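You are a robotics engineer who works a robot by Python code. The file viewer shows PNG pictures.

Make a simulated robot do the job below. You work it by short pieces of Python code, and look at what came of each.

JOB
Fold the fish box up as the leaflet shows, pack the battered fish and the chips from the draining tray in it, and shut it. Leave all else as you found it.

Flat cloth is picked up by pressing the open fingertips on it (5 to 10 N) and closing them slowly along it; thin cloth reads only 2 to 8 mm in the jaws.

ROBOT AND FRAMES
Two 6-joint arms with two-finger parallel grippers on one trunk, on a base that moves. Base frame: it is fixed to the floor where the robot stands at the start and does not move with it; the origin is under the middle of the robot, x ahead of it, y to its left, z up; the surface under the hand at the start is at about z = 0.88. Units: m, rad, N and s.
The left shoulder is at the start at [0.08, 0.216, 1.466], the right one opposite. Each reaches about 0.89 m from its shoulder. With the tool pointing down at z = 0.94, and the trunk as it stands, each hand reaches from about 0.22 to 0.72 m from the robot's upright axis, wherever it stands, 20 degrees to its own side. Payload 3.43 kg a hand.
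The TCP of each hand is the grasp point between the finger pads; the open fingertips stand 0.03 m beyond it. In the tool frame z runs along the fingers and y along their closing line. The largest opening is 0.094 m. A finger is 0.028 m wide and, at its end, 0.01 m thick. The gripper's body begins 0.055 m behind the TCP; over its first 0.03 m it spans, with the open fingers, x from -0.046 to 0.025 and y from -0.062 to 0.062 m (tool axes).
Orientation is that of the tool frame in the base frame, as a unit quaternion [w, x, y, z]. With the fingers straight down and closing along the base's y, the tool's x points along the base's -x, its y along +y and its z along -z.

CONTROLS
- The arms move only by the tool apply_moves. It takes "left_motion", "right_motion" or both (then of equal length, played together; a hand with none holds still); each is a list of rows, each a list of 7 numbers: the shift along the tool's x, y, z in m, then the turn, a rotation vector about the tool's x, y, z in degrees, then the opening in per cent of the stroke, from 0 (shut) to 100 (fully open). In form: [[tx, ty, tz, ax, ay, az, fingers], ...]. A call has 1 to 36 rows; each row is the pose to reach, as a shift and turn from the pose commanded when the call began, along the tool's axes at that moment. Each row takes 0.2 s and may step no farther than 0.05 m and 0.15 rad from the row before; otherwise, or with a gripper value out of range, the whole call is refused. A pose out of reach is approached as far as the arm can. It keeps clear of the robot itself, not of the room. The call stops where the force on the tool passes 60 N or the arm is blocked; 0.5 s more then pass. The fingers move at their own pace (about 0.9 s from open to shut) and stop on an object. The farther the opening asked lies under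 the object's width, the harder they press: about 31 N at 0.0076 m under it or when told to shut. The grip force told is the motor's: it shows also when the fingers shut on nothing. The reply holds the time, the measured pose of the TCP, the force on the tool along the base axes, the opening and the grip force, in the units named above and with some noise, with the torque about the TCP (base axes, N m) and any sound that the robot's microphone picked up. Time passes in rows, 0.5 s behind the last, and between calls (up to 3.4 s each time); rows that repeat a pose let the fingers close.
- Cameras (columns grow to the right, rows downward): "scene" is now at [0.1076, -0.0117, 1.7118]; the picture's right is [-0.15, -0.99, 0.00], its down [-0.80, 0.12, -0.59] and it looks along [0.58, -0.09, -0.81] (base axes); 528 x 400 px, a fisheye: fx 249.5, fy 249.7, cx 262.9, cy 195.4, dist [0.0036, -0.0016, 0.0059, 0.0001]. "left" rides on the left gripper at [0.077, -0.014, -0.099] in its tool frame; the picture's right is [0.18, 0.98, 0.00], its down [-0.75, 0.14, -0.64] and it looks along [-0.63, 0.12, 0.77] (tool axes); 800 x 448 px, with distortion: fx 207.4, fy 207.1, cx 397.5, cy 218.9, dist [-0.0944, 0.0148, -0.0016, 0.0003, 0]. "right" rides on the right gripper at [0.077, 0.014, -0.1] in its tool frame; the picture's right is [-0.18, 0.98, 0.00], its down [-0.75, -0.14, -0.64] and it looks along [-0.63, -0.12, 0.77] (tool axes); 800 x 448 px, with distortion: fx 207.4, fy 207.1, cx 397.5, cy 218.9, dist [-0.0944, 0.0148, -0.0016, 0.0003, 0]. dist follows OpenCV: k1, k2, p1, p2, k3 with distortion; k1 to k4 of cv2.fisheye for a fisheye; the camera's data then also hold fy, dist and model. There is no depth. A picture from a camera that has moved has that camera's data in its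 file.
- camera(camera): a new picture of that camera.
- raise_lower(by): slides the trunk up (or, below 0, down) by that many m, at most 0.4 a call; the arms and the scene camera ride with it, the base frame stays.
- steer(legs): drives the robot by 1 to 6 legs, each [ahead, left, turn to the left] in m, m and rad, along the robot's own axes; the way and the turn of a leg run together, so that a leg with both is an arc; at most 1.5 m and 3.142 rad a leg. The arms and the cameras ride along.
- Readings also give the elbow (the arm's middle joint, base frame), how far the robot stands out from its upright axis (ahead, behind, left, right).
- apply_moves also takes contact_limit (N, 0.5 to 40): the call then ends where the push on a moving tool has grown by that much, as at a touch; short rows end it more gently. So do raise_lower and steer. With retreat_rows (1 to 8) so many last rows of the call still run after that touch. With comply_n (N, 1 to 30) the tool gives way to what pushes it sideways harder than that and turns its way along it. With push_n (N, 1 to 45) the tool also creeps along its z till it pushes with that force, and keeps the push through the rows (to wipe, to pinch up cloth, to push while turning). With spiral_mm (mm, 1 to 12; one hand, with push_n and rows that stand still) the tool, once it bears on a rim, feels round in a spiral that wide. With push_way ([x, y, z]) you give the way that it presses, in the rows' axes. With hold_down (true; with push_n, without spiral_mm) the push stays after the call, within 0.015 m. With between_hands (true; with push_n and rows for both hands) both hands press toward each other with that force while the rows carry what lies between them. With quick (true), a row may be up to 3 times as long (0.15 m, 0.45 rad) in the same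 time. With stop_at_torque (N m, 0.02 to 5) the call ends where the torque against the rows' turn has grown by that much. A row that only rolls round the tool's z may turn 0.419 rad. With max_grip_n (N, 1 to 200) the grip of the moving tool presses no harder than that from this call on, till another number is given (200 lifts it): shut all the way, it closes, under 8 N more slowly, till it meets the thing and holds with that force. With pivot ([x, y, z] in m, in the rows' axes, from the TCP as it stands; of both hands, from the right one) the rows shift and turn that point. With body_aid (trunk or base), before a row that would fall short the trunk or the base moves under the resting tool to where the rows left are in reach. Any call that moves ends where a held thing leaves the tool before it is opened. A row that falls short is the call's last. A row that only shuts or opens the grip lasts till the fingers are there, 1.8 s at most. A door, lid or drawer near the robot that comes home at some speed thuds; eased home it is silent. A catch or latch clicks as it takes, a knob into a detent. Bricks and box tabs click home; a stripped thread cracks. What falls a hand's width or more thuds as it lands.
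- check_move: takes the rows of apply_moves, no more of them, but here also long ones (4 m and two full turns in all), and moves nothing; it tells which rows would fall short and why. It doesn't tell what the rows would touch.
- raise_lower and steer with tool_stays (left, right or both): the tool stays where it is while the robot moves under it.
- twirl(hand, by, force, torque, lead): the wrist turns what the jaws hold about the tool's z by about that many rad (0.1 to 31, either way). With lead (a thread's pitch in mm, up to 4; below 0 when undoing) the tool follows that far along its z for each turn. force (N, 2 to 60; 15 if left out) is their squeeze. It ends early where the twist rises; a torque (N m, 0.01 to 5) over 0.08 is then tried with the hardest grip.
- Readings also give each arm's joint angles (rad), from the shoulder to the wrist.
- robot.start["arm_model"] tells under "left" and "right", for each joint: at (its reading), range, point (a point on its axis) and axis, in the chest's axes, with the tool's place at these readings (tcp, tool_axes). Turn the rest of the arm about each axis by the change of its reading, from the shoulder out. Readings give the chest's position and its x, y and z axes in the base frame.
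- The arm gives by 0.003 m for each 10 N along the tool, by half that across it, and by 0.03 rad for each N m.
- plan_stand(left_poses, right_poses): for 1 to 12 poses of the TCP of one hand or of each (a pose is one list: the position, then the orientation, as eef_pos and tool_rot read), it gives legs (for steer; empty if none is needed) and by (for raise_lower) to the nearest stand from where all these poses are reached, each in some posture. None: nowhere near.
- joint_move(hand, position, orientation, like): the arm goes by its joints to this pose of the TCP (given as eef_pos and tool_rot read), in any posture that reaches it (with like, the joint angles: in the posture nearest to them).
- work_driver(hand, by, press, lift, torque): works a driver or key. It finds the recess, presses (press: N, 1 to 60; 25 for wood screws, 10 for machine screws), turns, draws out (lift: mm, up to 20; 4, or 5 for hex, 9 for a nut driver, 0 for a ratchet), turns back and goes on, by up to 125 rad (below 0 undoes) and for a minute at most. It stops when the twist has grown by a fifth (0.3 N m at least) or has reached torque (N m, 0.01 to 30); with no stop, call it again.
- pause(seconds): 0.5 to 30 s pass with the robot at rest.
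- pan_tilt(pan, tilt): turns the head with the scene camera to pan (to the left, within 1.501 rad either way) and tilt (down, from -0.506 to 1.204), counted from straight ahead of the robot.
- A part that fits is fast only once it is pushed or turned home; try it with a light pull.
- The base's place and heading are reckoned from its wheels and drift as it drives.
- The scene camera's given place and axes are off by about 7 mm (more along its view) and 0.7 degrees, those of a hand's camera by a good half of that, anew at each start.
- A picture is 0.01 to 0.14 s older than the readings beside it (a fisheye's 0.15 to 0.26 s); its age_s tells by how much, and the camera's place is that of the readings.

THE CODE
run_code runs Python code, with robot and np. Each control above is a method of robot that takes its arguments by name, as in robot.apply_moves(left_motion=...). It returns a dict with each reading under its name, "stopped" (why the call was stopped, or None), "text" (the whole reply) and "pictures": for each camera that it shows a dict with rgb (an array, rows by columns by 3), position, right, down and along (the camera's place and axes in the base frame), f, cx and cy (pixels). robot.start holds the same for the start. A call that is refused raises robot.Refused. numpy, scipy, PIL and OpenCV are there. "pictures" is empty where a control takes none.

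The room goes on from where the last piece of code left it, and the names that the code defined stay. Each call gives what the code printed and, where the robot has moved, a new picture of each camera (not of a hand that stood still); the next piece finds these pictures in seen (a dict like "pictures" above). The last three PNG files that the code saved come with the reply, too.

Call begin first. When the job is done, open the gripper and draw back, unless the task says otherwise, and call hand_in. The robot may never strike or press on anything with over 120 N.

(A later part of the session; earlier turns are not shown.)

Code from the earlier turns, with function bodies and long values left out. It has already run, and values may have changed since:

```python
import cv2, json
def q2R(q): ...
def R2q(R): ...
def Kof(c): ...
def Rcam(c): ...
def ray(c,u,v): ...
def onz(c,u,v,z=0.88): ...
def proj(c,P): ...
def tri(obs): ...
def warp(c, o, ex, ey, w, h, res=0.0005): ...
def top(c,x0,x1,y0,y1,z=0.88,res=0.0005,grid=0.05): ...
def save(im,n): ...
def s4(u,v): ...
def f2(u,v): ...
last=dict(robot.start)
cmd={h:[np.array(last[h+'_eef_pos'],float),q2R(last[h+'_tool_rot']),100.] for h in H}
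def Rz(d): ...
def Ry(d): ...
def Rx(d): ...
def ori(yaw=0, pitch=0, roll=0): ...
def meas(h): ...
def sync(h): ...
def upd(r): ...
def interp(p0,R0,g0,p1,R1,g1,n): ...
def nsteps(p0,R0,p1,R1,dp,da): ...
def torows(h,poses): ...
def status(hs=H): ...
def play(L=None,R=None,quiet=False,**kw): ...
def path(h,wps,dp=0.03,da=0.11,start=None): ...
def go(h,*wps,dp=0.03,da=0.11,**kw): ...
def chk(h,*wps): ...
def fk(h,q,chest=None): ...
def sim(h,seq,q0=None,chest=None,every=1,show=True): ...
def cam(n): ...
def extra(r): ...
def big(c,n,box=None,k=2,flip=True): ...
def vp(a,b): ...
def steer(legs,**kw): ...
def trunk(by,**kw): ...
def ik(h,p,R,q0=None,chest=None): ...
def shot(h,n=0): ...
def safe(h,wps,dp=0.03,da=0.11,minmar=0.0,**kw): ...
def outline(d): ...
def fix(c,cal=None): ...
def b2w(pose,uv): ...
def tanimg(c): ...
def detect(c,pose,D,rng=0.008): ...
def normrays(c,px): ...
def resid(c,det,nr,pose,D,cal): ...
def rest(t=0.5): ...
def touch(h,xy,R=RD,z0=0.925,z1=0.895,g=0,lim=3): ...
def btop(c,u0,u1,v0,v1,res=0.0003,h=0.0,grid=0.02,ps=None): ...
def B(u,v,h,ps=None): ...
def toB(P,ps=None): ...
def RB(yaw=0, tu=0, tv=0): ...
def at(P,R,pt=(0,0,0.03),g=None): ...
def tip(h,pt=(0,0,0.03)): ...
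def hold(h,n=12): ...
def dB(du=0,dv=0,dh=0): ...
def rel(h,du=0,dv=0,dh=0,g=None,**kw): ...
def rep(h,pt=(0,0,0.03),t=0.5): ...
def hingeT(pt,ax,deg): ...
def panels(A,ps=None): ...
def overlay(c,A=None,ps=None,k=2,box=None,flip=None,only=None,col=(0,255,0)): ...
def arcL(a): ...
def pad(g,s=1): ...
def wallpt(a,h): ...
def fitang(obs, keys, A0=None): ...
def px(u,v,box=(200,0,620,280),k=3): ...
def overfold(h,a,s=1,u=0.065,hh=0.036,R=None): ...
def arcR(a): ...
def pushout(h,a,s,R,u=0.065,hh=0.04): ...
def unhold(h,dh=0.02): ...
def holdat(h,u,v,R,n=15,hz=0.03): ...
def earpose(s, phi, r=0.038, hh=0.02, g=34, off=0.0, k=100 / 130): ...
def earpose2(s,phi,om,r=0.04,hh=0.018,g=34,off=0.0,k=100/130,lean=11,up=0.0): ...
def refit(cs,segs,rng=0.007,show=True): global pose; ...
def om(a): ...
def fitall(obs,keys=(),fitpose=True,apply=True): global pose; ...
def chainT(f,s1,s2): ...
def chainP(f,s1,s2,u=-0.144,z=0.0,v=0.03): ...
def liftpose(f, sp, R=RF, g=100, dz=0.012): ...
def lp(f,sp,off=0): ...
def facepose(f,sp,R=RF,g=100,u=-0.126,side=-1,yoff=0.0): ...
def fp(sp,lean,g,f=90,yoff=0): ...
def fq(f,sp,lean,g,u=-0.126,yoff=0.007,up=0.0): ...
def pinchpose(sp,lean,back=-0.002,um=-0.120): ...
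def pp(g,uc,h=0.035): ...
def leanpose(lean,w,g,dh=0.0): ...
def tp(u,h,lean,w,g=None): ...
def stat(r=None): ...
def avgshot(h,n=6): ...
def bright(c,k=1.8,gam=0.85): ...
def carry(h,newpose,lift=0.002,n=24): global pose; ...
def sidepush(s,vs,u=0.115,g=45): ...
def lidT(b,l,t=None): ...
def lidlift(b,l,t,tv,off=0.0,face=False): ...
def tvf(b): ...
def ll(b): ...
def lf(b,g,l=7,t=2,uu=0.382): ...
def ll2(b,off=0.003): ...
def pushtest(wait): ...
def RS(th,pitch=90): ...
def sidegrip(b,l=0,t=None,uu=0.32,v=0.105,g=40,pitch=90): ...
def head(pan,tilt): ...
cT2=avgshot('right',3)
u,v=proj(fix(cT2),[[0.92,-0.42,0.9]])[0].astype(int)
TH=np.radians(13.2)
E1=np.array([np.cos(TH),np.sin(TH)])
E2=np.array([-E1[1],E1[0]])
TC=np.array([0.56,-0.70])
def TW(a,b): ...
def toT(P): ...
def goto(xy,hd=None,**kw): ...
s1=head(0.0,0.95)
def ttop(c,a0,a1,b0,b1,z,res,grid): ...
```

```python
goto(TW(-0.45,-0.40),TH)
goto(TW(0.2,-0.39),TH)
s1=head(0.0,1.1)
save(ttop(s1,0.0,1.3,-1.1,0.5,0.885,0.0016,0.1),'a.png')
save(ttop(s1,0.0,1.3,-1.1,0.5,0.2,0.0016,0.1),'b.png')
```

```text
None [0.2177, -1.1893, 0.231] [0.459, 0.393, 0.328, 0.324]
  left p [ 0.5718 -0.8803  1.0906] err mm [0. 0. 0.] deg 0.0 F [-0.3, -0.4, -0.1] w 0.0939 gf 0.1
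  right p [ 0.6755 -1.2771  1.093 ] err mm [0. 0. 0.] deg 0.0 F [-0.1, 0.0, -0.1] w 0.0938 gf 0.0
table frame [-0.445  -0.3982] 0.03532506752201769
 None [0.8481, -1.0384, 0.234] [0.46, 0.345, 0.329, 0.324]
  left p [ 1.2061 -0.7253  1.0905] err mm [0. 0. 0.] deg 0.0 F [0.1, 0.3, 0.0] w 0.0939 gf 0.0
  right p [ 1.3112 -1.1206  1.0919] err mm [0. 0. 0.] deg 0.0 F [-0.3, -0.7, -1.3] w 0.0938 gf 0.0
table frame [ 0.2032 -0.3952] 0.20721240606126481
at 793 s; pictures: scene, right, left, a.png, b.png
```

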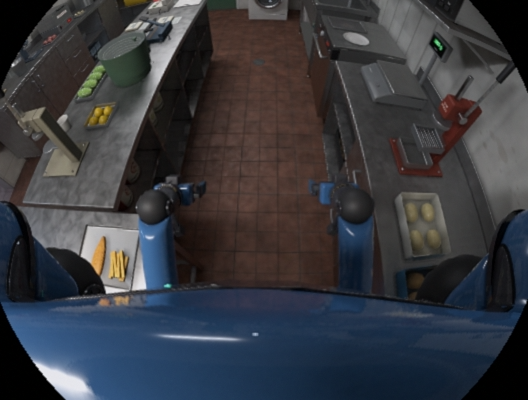

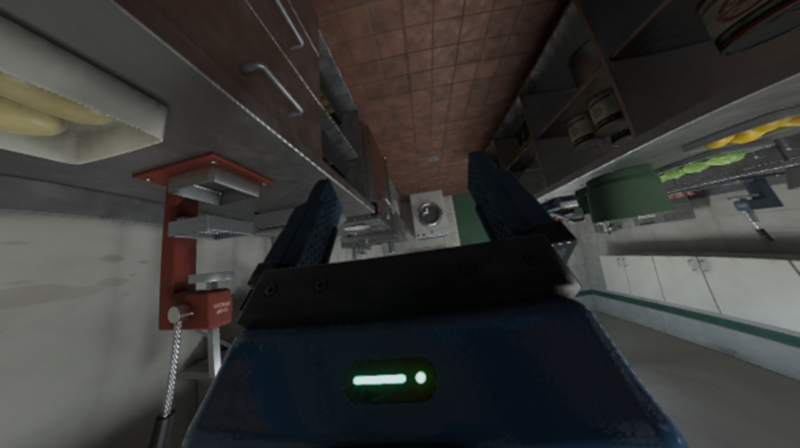

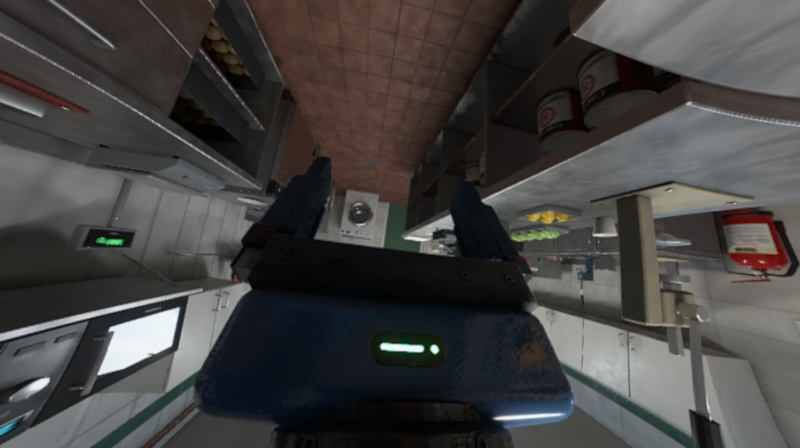

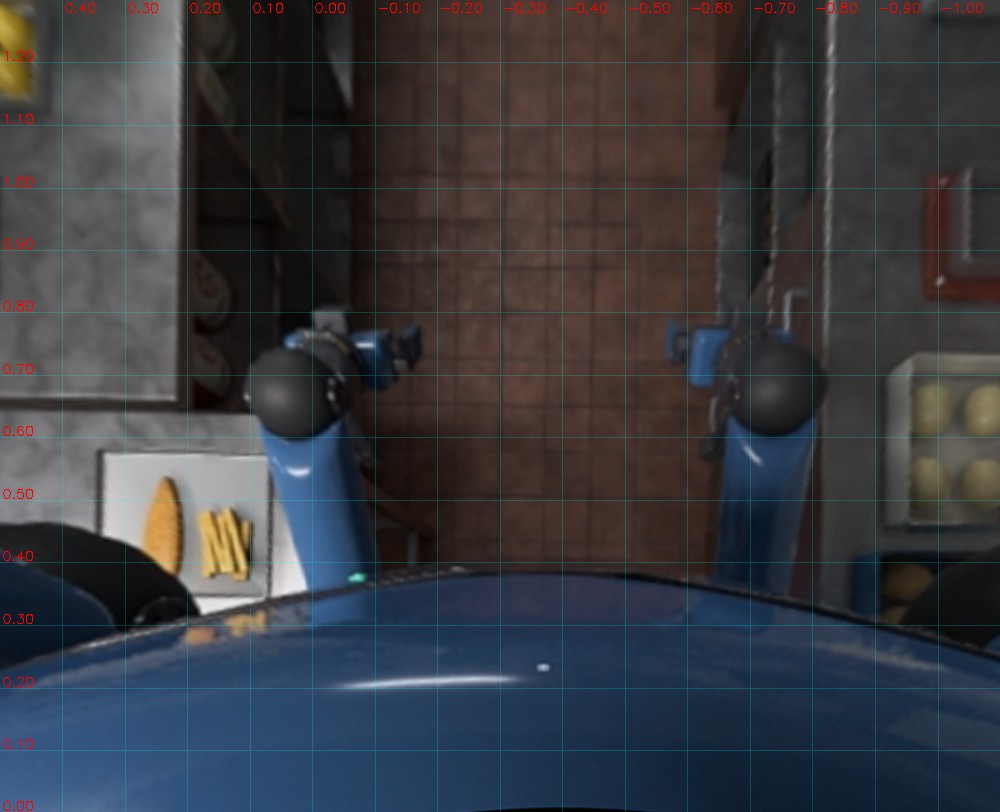

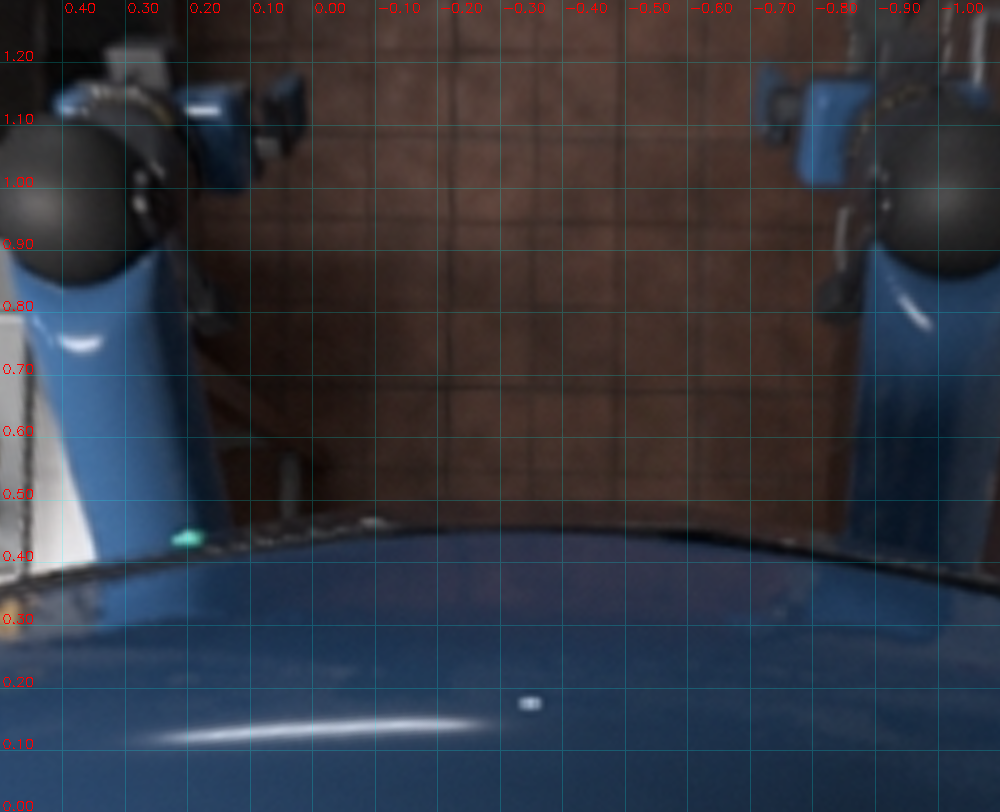

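```python
goto(TW(0.52,-0.36),TH)
r=steer([[0,0,0.65]],contact_limit=15)
if not r['stopped']: r=steer([[0,0,0.66]],contact_limit=15)
print(toT(last['robot x, y, heading']),np.degrees(last['robot x, y, heading'][2]-TH))
s1=head(0.1,0.98); big(s1,'a.png',None,2.5,False)
```

```text
None [1.1524, -0.9314, 0.229] [0.459, 0.368, 0.354, 0.336]
  left p [ 1.5115 -0.621   1.0908] err mm [0. 0. 0.] deg 0.0 F [-0.4, -0.1, -0.4] w 0.0939 gf 0.1
  right p [ 1.6136 -1.019   1.0927] err mm [0. 0. 0.] deg 0.0 F [-0.8, 0.1, -0.1] w 0.0938 gf 0.1
table frame [ 0.5239 -0.3606] -0.07926649150414707
 None [1.1543, -0.9337, 0.866] [0.46, 0.394, 0.375, 0.353]
  left p [ 1.2581 -0.467   1.0903] err mm [0. 0. 0.] deg 0.0 F [-0.2, 0.4, 0.4] w 0.0939 gf 0.1
  right p [ 1.5761 -0.7272  1.0918] err mm [0. 0. 0.] deg 0.0 F [-0.2, -0.5, -0.5] w 0.0938 gf 0.1
 None [1.1536, -0.9313, 1.511] [0.46, 0.408, 0.351, 0.373]
  left p [ 0.9569 -0.4989  1.09  ] err mm [0. 0. 0.] deg 0.0 F [-0.5, 0.4, 0.8] w 0.0939 gf 0.0
  right p [ 1.3675 -0.5125  1.0922] err mm [0. 0. 0.] deg 0.0 F [-0.3, -0.5, 0.0] w 0.0938 gf 0.1
[ 0.5251 -0.3607] 73.37392284426738
at 809 s; pictures: scene, right, left, a.png
```

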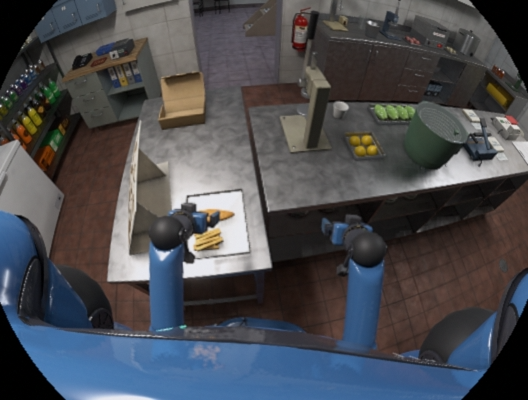

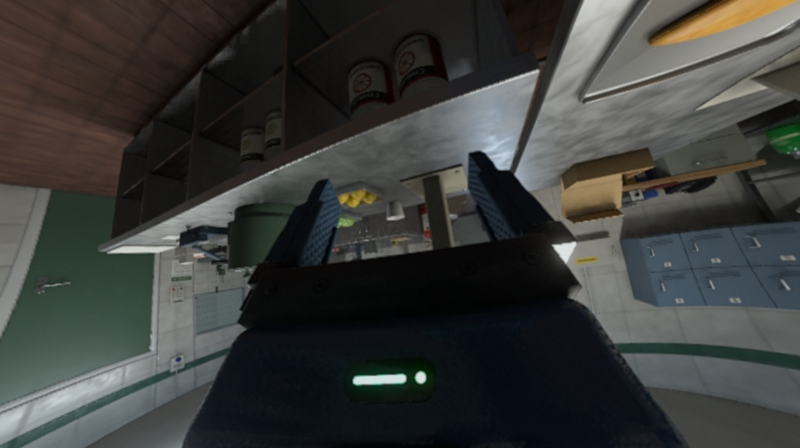

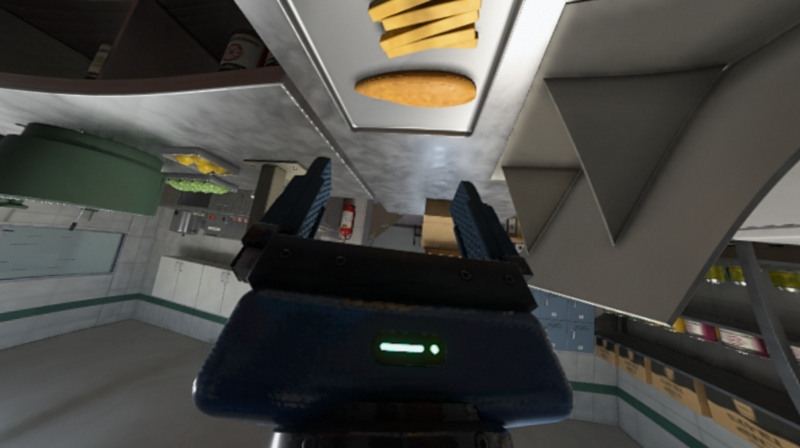

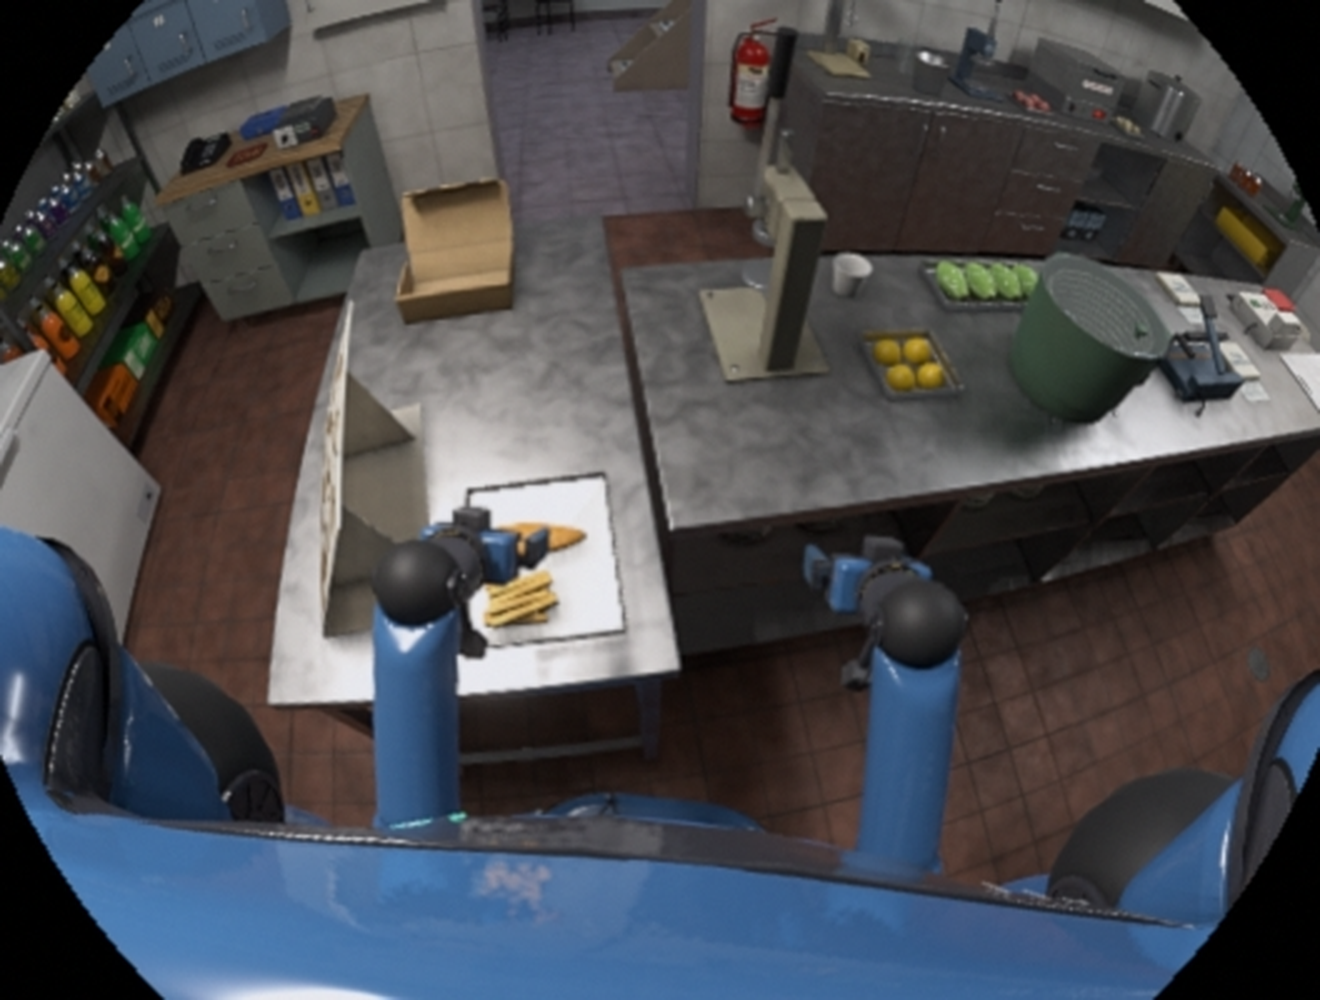

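```python
import inspect
for k in ['scene','left','right']:
    c=cam(k)
    from PIL import Image
    Image.fromarray(np.asarray(c['rgb']).astype(np.uint8)).save(f'/tmp/{k}.png')
print(meas('left'),meas('right'))
```

```text
(array([ 0.9571, -0.4989,  1.0901]), array([[-0.0432, -0.9983,  0.0383],
       [-0.7634,  0.0577,  0.6434],
       [-0.6445, -0.0015, -0.7646]])) (array([ 1.3677, -0.5125,  1.0922]), array([[-0.0417, -0.9982,  0.0423],
       [-0.7625,  0.0592,  0.6442],
       [-0.6456, -0.0054, -0.7637]]))
at 809 s; pictures: scene.png, left.png, right.png
```

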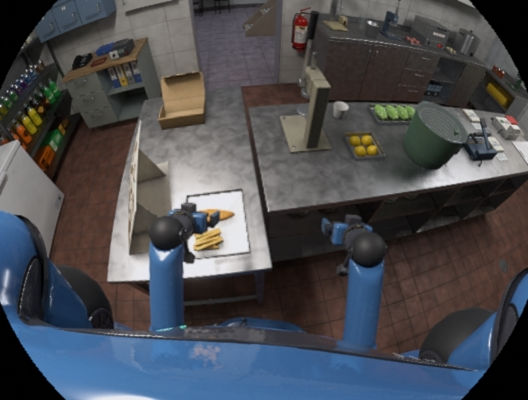

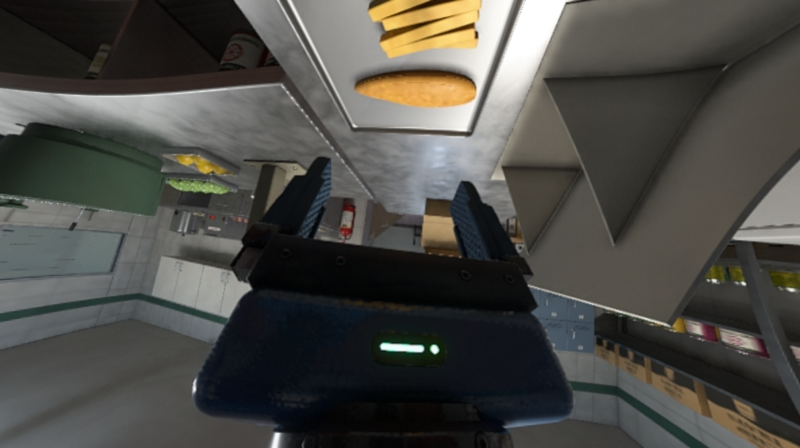

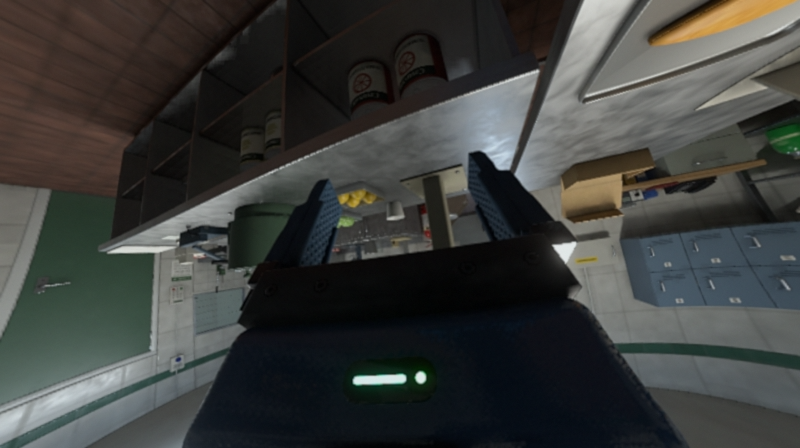

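```python
cA=shot('left',0.5)
hd=last['robot x, y, heading'][2]; print(hd, np.degrees(hd), np.degrees(TH))
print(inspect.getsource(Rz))
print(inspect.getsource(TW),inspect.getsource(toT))
print(cmd['left'])
print(ori(np.degrees(hd),40))
Image.fromarray(ttop(cA,0.30,0.62,0.04,0.36,0.90,0.0004,0.02)).save('/tmp/a.png')
```

```text
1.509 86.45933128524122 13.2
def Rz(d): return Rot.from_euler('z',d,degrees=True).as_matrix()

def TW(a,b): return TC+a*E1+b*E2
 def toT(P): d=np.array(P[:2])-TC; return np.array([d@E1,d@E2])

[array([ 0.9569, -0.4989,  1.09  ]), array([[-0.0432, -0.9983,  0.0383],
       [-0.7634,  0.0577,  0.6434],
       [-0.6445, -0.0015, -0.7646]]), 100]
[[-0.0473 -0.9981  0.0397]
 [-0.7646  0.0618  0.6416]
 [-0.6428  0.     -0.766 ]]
at 810 s; pictures: scene, a.png
```

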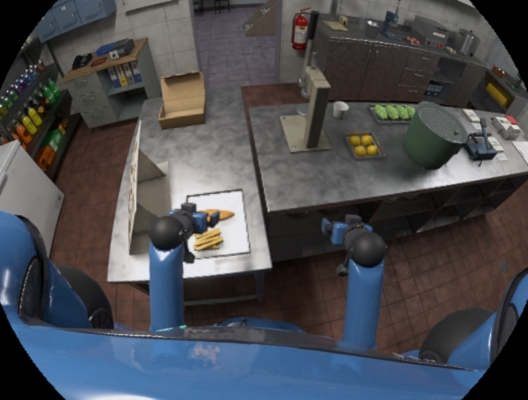

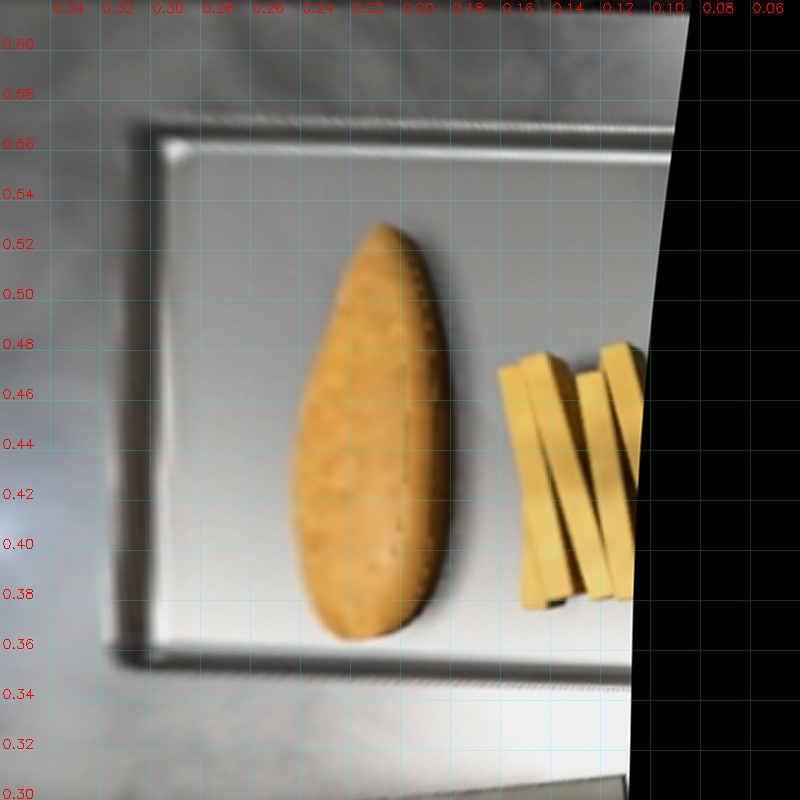

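```python
HD=np.degrees(last['robot x, y, heading'][2])
print([ (j['range']) for j in robot.start['arm_model']['left']['joints']] if 'joints' in robot.start['arm_model']['left'] else robot.start['arm_model']['left'].keys())
print(last['left_joints'] if 'left_joints' in last else last.keys())
w=[(np.array([0.975,-0.47,1.03]),ori(HD,15),100)]
sim('left',path('left',w))
safe('left',w)
cB=shot('left',0.7)
Image.fromarray(ttop(cB,0.30,0.62,0.02,0.34,0.90,0.0004,0.02)).save('/tmp/a.png')
```

```text
dict_keys(['at', 'range', 'point', 'axis', 'slides', 'tcp', 'tool_axes'])
dict_keys(['stopped', 'text', 'clock', 'left_eef_pos', 'left_tool_rot', 'left_force', 'left_ft_torque', 'left_width', 'left_finger_force', 'left_joint angles', 'left_elbow', 'right_eef_pos', 'right_tool_rot', 'right_force', 'right_ft_torque', 'right_width', 'right_finger_force', 'right_joint angles', 'right_elbow', 'trunk travel left (down, up)', 'robot x, y, heading', 'stands out', 'chest position', 'chest axes', 'head pan, tilt', 'pictures', 'arm_model', "right joints allow a turn about the tool's z of", "left joints allow a turn about the tool's z of", 'left hand out of reach, approached as far as the arm can', 'right hand out of reach, approached as far as the arm can', 'left_mean force', 'right_mean force', 'taken', 'stopped in row 10 (left hand)', 'stopped in row 9 (left hand)', 'stopped in row 9 (right hand)', 'stopped in row 8 (right hand)', 'right_still pressing with', 'stopped in row 7 (left hand)', 'stopped in row 6 (left hand)', 'left_still pressing with', 'stopped in row 2 (right hand)', 'stopped in row 3 (left hand)', 'stopped in row 2 (left hand)', 'heard'])
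left rows 4 worst margin,row,joint (0.176, 0, 3) err 0.0000 jump 0.11 q end [-0.03 -0.04  0.    2.13 -0.01 -1.83  0.03]
  left p [ 0.9762 -0.4688  1.03  ] err mm [1.2 1.2 0. ] deg 0.4 F [-0.2, 1.0, 0.6] w 0.0939 gf 0.0
at 812 s; pictures: scene, left, a.png
```

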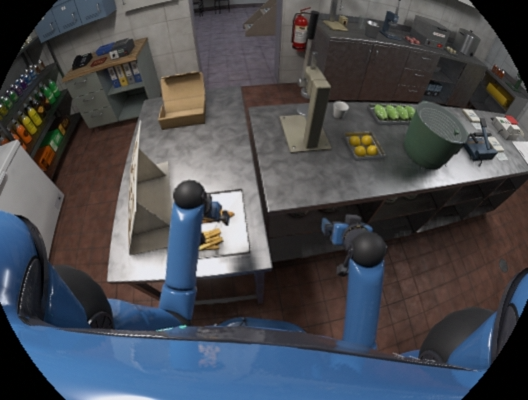

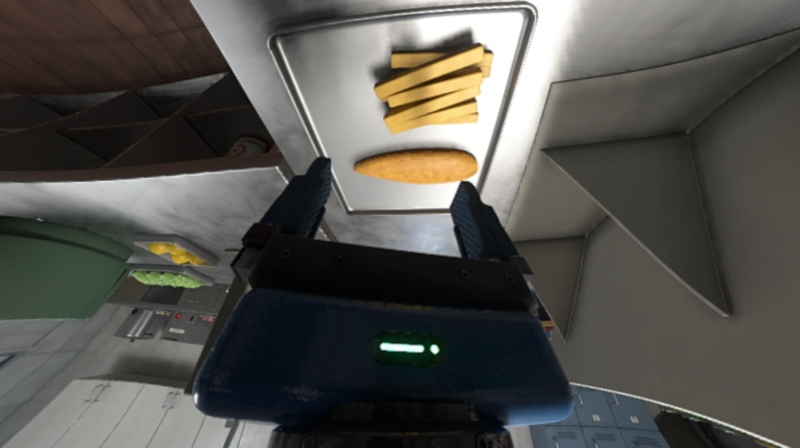

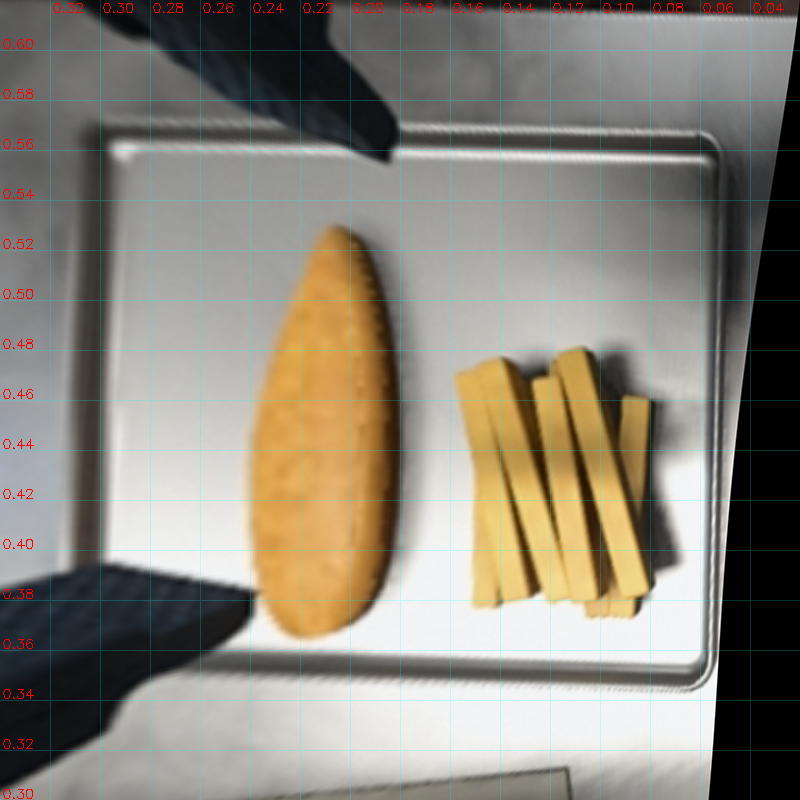

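```python
print(robot.start['arm_model']['left']['range'],robot.start['arm_model']['right']['range'])
w=[(np.array([0.965,-0.42,0.99]),ori(HD,0),100)]
sim('left',path('left',w))
safe('left',w)
cC=shot('left',0.7)
Image.fromarray(ttop(cC,0.34,0.56,0.04,0.26,0.90,0.00025,0.02)).save('/tmp/a.png')
for yaw in (193.2,13.2):
    w=[(np.r_[TW(0.45,0.12),0.99],ori(HD+(yaw-HD)/2,0),100),(np.r_[TW(0.45,0.12),0.97],ori(yaw,0),100)]
    sim('left',path('left',w))
```

```text
[[-1.8675, 1.8675], [-1.15192, 2.16421], [0.0, 0.0], [0.03491, 2.56563], [-2.86234, 2.86234], [-2.00713, 2.00713], [-3.00197, 3.00197]] [[-1.8675, 1.8675], [-1.15192, 2.16421], [0.0, 0.0], [0.03491, 2.56563], [-2.86234, 2.86234], [-2.00713, 2.00713], [-3.00197, 3.00197]]
left rows 3 worst margin,row,joint (0.079, 2, 5) err 0.0000 jump 0.15 q end [ 0.01  0.2   0.    1.73  0.   -1.93 -0.01]
  left p [ 0.9651 -0.4193  0.9894] err mm [ 0.1  0.7 -0.6] deg 0.3 F [-0.8, -0.3, -0.3] w 0.0939 gf 0.1
left rows 18 worst margin,row,joint (0.037, 8, 5) err 0.0000 jump 0.11 q end [-0.02  0.03  0.    1.88  0.   -1.91  1.88]
left rows 12 worst margin,row,joint (0.037, 5, 5) err 0.0000 jump 0.11 q end [-0.02  0.03  0.    1.88  0.   -1.91 -1.26]
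at 813 s; pictures: scene, left, a.png
```

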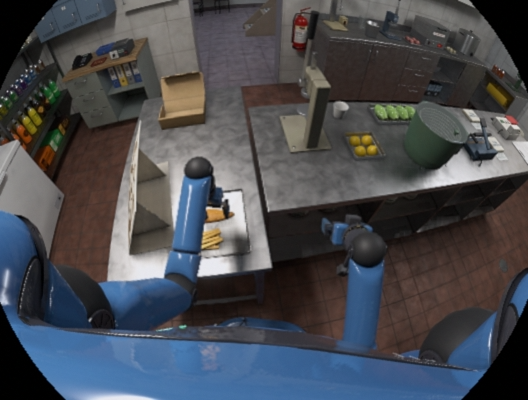

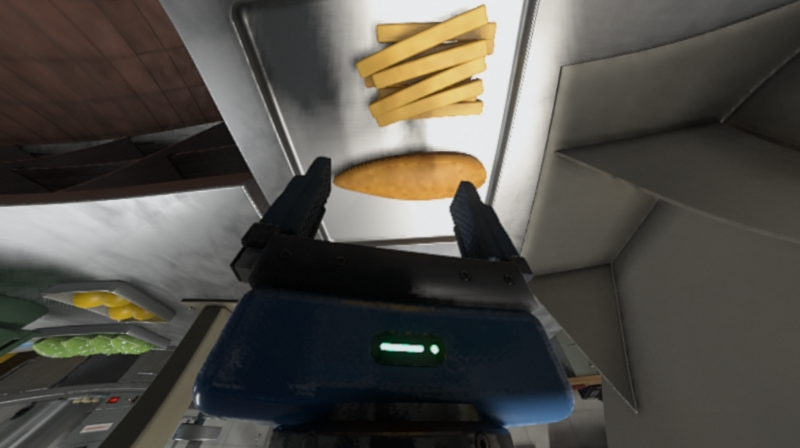

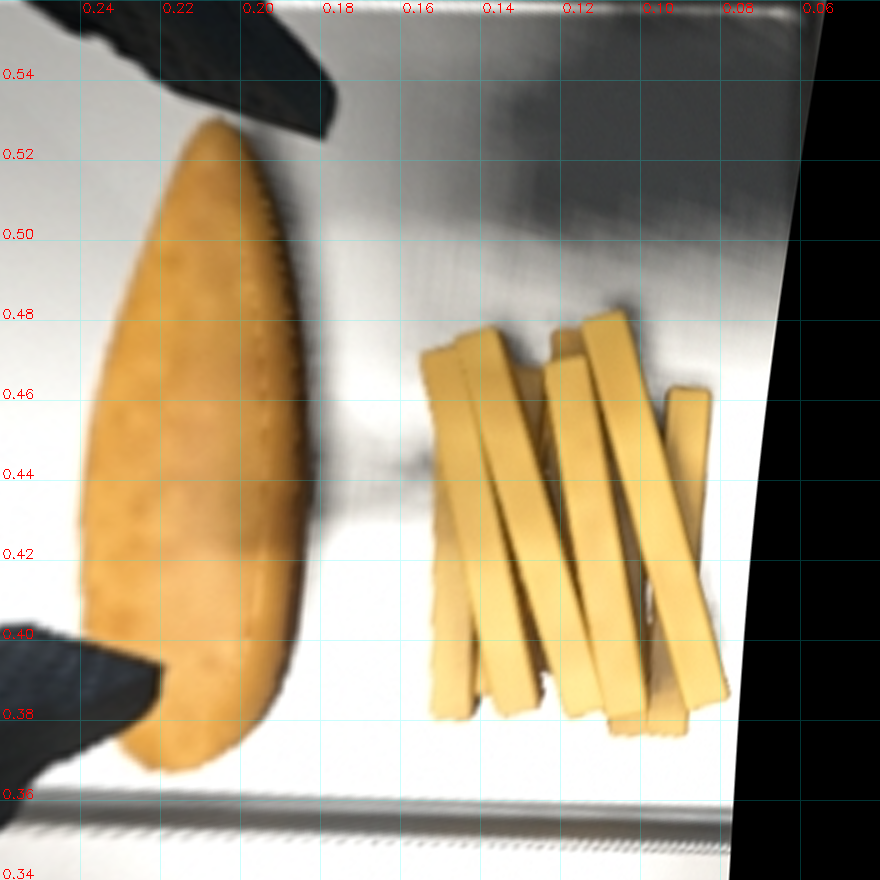

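```python
w=[(np.r_[TW(0.45,0.13),0.985],ori(140,0),100),(np.r_[TW(0.45,0.12),0.975],ori(193.2,0),100)]
safe('left',w)
cD=shot('left',0.7)
big(cD,'/tmp/a.png',(270,0,570,220),4,False)
big(cC,'/tmp/b.png',(300,0,540,220),4,False)
```

```text
left p [ 0.9714 -0.479   0.9738] err mm [ 0.7  1.4 -1.2] deg 0.3 F [0.3, 0.1, 0.2] w 0.0939 gf 0.0
at 818 s; pictures: scene, left, a.png, b.png
```

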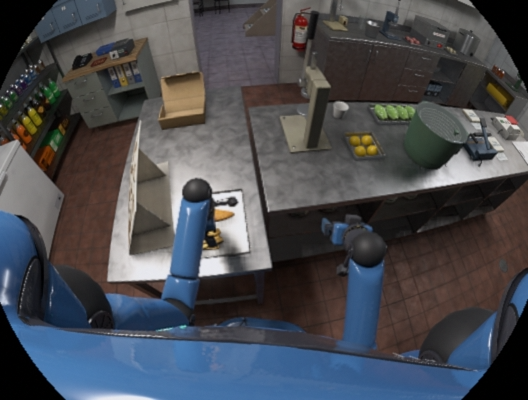

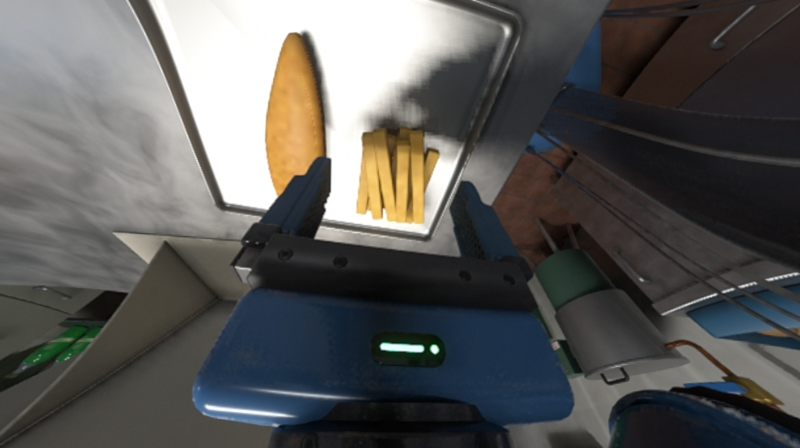

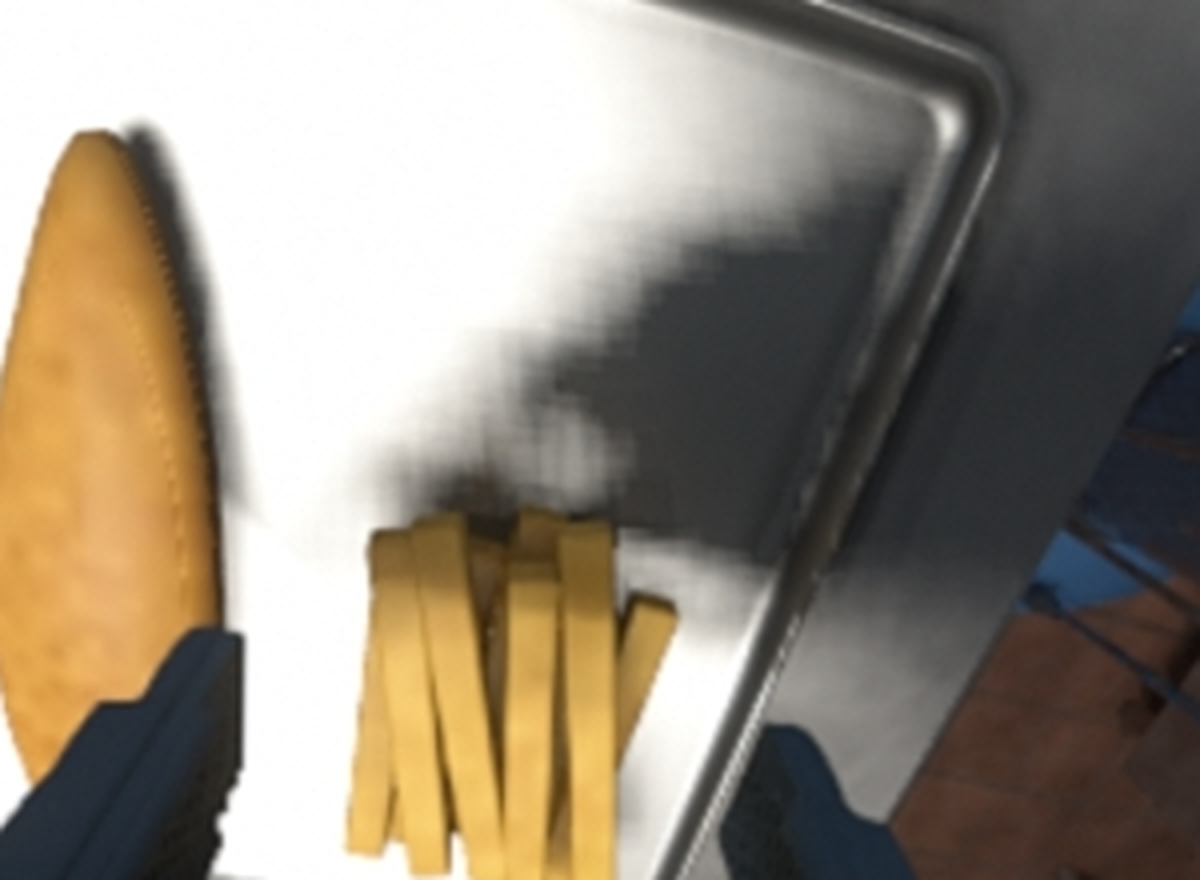

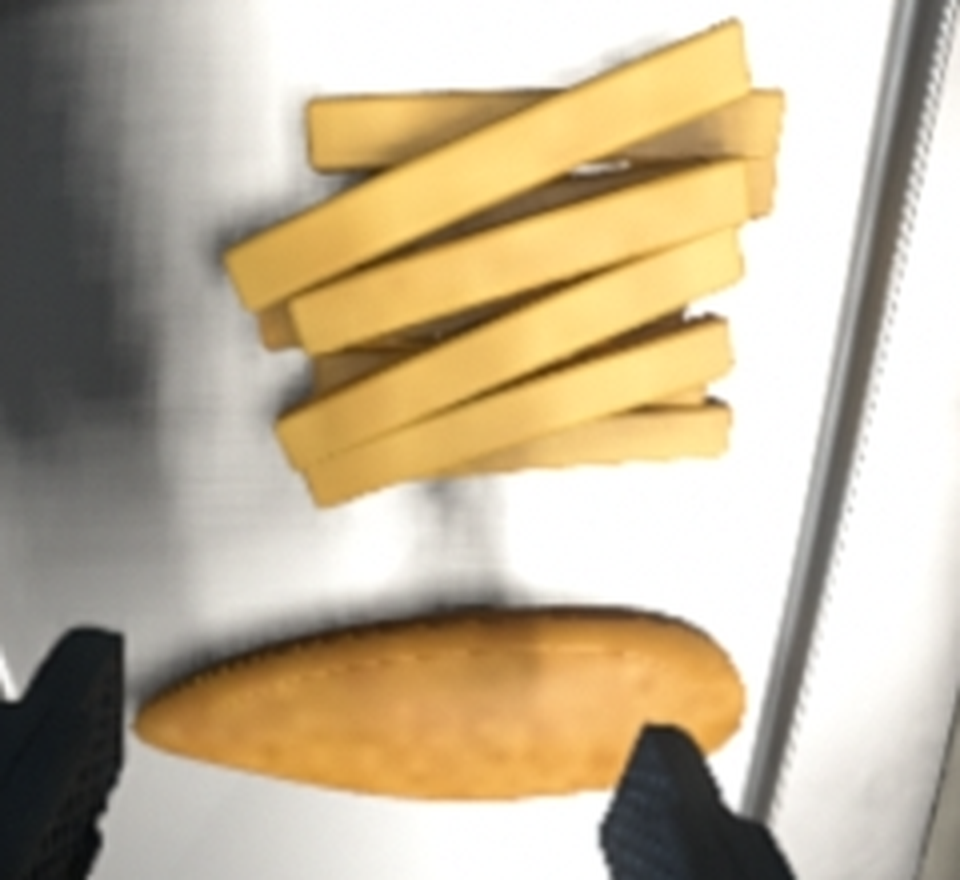

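```python
def T3(P): return np.r_[toT(P),P[2]]
fC,fD,fB,fA=fix(cC),fix(cD),fix(cB),fix(cA)
def q(c,o,u,v): return (c,o[0]+(u+0.5)/4-0.5,o[1]+(v+0.5)/4-0.5)
for a,b in [((222,258),(612,546)),((250,312),(561,544)),((308,102),(677,617)),((315,170),(633,606)),((320,506),(372,555)),((728,452),(348,850))]:
    P,e=tri([q(fC,(300,0),*a),q(fD,(270,0),*b)]); print(np.round(T3(P),4),np.round(e,4))
# visual hull
def mask(c):
    im=c['rgb'].astype(int); return (im[...,0]-im[...,2]>35)&(im[...,0]>im[...,1])
def occl(c):
    im=c['rgb'].astype(int); return (im[...,2]-im[...,0]>3)&(im.sum(2)<330)|(im.sum(2)<110)
a=np.arange(0.355,0.55,0.001); b=np.arange(0.065,0.26,0.001); z=np.arange(0.882,0.93,0.001)
A_,B_,Z_=np.meshgrid(a,b,z,indexing='ij')
P=np.c_[TC+A_.reshape(-1,1)*E1+B_.reshape(-1,1)*E2,Z_.reshape(-1)]
ok=np.ones(len(P),bool)
for c in (fA,fB,fC,fD):
    uv=proj(c,P); u=np.round(uv[:,0]).astype(int); v=np.round(uv[:,1]).astype(int)
    ins=(u>=0)&(u<800)&(v>=0)&(v<448); m=mask(c)|cv2.dilate(occl(c).astype(np.uint8),np.ones((3,3)))>0
    k=np.ones(len(P),bool); k[ins]=m[v[ins],u[ins]]; ok&=k
V=ok.reshape(A_.shape)
for zi in range(0,len(z),4):
    s=V[:,:,zi]; f=s[:,b>0.17]; ch=s[:,b<0.17]
    def ext(s,bb):
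        if not s.any(): return None
        return np.round([a[s.any(1)].min(),a[s.any(1)].max(),bb[s.any(0)].min(),bb[s.any(0)].max()],3),s.sum()
    print(round(z[zi],3),ext(f,b[b>0.17]),ext(ch,b[b<0.17]))
```

```text
[0.4802 0.1047 0.9154] [0. 0.]
[0.4775 0.1141 0.9114] [0. 0.]
[0.4623 0.0826 0.8981] [0.0002 0.0002]
[0.4626 0.093  0.8974] [0.0002 0.0002]
[0.4696 0.1509 0.9142] [0.0001 0.0001]
[0.3782 0.1528 0.8953] [0.0001 0.0001]
0.882 (array([0.36 , 0.53 , 0.193, 0.253]), np.int64(7417)) (array([0.369, 0.476, 0.082, 0.156]), np.int64(6623))
0.886 (array([0.361, 0.53 , 0.19 , 0.25 ]), np.int64(7507)) (array([0.37 , 0.477, 0.081, 0.155]), np.int64(6642))
0.89 (array([0.362, 0.53 , 0.188, 0.248]), np.int64(7447)) (array([0.372, 0.478, 0.081, 0.155]), np.int64(6600))
0.894 (array([0.364, 0.53 , 0.186, 0.245]), np.int64(7295)) (array([0.373, 0.48 , 0.082, 0.154]), np.int64(6530))
0.898 (array([0.366, 0.53 , 0.184, 0.243]), np.int64(7085)) (array([0.375, 0.481, 0.081, 0.153]), np.int64(6372))
0.902 (array([0.367, 0.529, 0.183, 0.24 ]), np.int64(6755)) (array([0.376, 0.481, 0.08 , 0.153]), np.int64(6058))
0.906 (array([0.369, 0.527, 0.181, 0.237]), np.int64(6299)) (array([0.38 , 0.48 , 0.079, 0.152]), np.int64(5673))
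0.91 (array([0.371, 0.525, 0.18 , 0.232]), np.int64(5761)) (array([0.383, 0.479, 0.079, 0.152]), np.int64(5216))
0.914 (array([0.372, 0.523, 0.178, 0.227]), np.int64(5231)) (array([0.386, 0.478, 0.08 , 0.15 ]), np.int64(4662))
0.918 (array([0.374, 0.521, 0.177, 0.223]), np.int64(4643)) (array([0.39 , 0.477, 0.081, 0.147]), np.int64(4099))
0.922 (array([0.376, 0.516, 0.176, 0.218]), np.int64(4096)) (array([0.393, 0.475, 0.083, 0.144]), np.int64(3571))
0.926 (array([0.378, 0.512, 0.175, 0.213]), np.int64(3519)) (array([0.397, 0.472, 0.084, 0.14 ]), np.int64(3052))
0.93 (array([0.379, 0.51 , 0.174, 0.208]), np.int64(3009)) (array([0.4  , 0.469, 0.085, 0.137]), np.int64(2577))
at 818 s; pictures: none, as the robot has not moved
```

```python
print(last['trunk travel left (down, up)'],last['chest position'],last['stands out'],last['left_elbow'],last['right_elbow'])
def chk(h,wps):
    rows=torows(h,[(np.array(w[0]),w[1],w[2]) for w in wps])
    r=robot.check_move(**{h+'_motion':rows}); print(r['text'][:700]); return r
w=[(np.r_[TW(0.437,0.213),0.97],ori(193.2,12),90),(np.r_[TW(0.437,0.213),0.92],ori(193.2,12),90),(np.r_[TW(0.437,0.213),1.0],ori(193.2,12),90),
   (np.r_[TW(0.44,0.05),1.02],ori(150,12),90),(np.r_[TW(0.40,-0.02),1.04],ori(110,25),90),(np.r_[TW(0.22,-0.03),1.04],ori(110,25),90)]
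sim('left',path('left',w)); chk('left',w)
w=[(np.r_[TW(0.62,0.10),1.0],ori(150,5),90),(np.r_[TW(0.428,0.117),0.98],ori(193.2,0),90),(np.r_[TW(0.428,0.117),0.917],ori(193.2,0),90)]
sim('right',path('right',w)); chk('right',w)
```

```text
[-0.799, 0.041] [1.1536, -0.9307, 1.4661] [0.504, 0.408, 0.351, 0.373] [0.9445, -0.79, 1.1055] [1.3763, -0.9306, 1.1106]
left rows 30 worst margin,row,joint (-0.007, 25, 3) err 0.0000 jump 0.23 q end [ 1.1  -0.54  0.    2.51  0.27 -1.63 -0.63]
left hand would fall short: row 6 (row 6: joint 3 at its end (1 is at the shoulder); short by 0.135 m and 0.0 rad; no clear posture reaches the last pose from here; it does with the base -0.141 m ahead and 0.141 to the left; with body_aid the robot looks for a place from which the rows are in reach)
right rows 22 worst margin,row,joint (0.16, 11, 5) err 0.0000 jump 0.13 q end [-0.91  0.69  0.    0.72  0.   -1.41 -0.96]
right hand would fall short: row 2, 3 (row 2: the arm would meet the other arm; short by 0.095 m and 0.384 rad; no clear posture reaches the last pose from here; it does with the base 0.141 m ahead and 0.141 to the left; with body_aid the robot looks for a place from which the rows are in reach)
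at 818 s; pictures: scene
```

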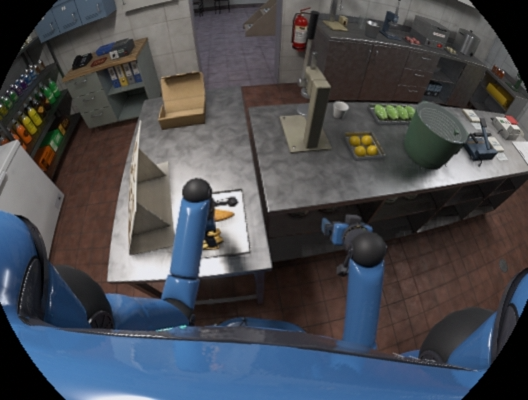

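```python
w=[(np.r_[TW(0.46,0.125),0.99],ori(140,0),100),(np.array([0.975,-0.47,1.03]),ori(HD,15),100),(np.array([0.97,-0.45,1.15]),ori(HD,45),100),(np.array([0.96,-0.42,1.36]),ori(HD,70),100),(np.array([0.70,-0.44,1.40]),ori(HD+30,72),100)]
q_=sim('left',path('left',w)); chk('left',w)
print(fk('left',q_)[2])
```

```text
left rows 40 worst margin,row,joint (-0.136, 32, 3) err 0.0000 jump 0.11 q end [ 0.67  0.44  0.    2.55  0.14 -1.74 -0.02]
left hand would fall short: row 4, 5 (row 4: joint 3 at its end (1 is at the shoulder); short by 0.145 m and 0.349 rad; another posture of the arm reaches the last pose; with body_aid the robot looks for a place from which the rows are in reach)
[array([ 0.9431, -0.8382,  1.5682]), array([ 0.9431, -0.8382,  1.4663]), array([ 0.9165, -0.7999,  1.3681]), array([ 0.835 , -0.6832,  1.1549]), array([ 0.8053, -0.6408,  1.2498]), array([ 0.7869, -0.6145,  1.4634]), array([ 0.7572, -0.5549,  1.4418])]
at 818 s; pictures: scene
```

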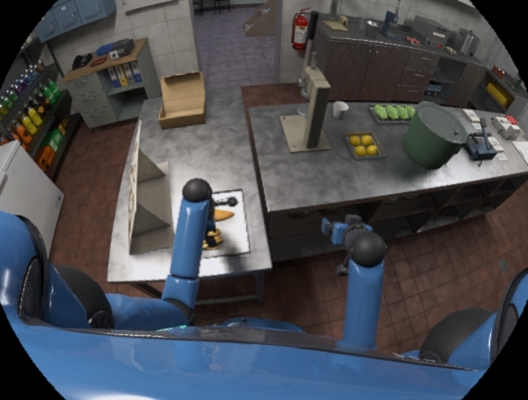

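```python
c=head(0.2,0.1); Image.fromarray(c['rgb']).resize((1056,800),Image.LANCZOS).save('/tmp/a.png')
S=np.array([0.9431,-0.8382])
def pol(r,a,z): return np.r_[S+r*np.array([np.cos(np.radians(HD+a)),np.sin(np.radians(HD+a))]),z]
wpark=[(np.r_[TW(0.46,0.125),0.99],ori(140,0),100),(np.array([0.975,-0.47,1.03]),ori(HD,15),100),(pol(0.46,-3,1.15),ori(HD,45),100),(pol(0.62,-3,1.40),ori(HD,70),100),(pol(0.68,0,1.60),ori(HD,85),100),(pol(0.68,20,1.60),ori(HD+20,85),100)]
q_=sim('left',path('left',wpark)); chk('left',wpark)
print(fk('left',q_)[2])
```

```text
left rows 50 worst margin,row,joint (0.041, 8, 5) err 0.0000 jump 0.11 q end [ 0.35  1.08  0.    1.73  0.   -1.33 -0.  ]
every row is in reach
[array([ 0.9431, -0.8382,  1.5682]), array([ 0.9431, -0.8382,  1.4663]), array([ 0.9159, -0.746 ,  1.4154]), array([ 0.8475, -0.5144,  1.3296]), array([ 0.8282, -0.4491,  1.4136]), array([ 0.8083, -0.3819,  1.6179]), array([ 0.7885, -0.315 ,  1.6118])]
at 820 s; pictures: scene, a.png
```

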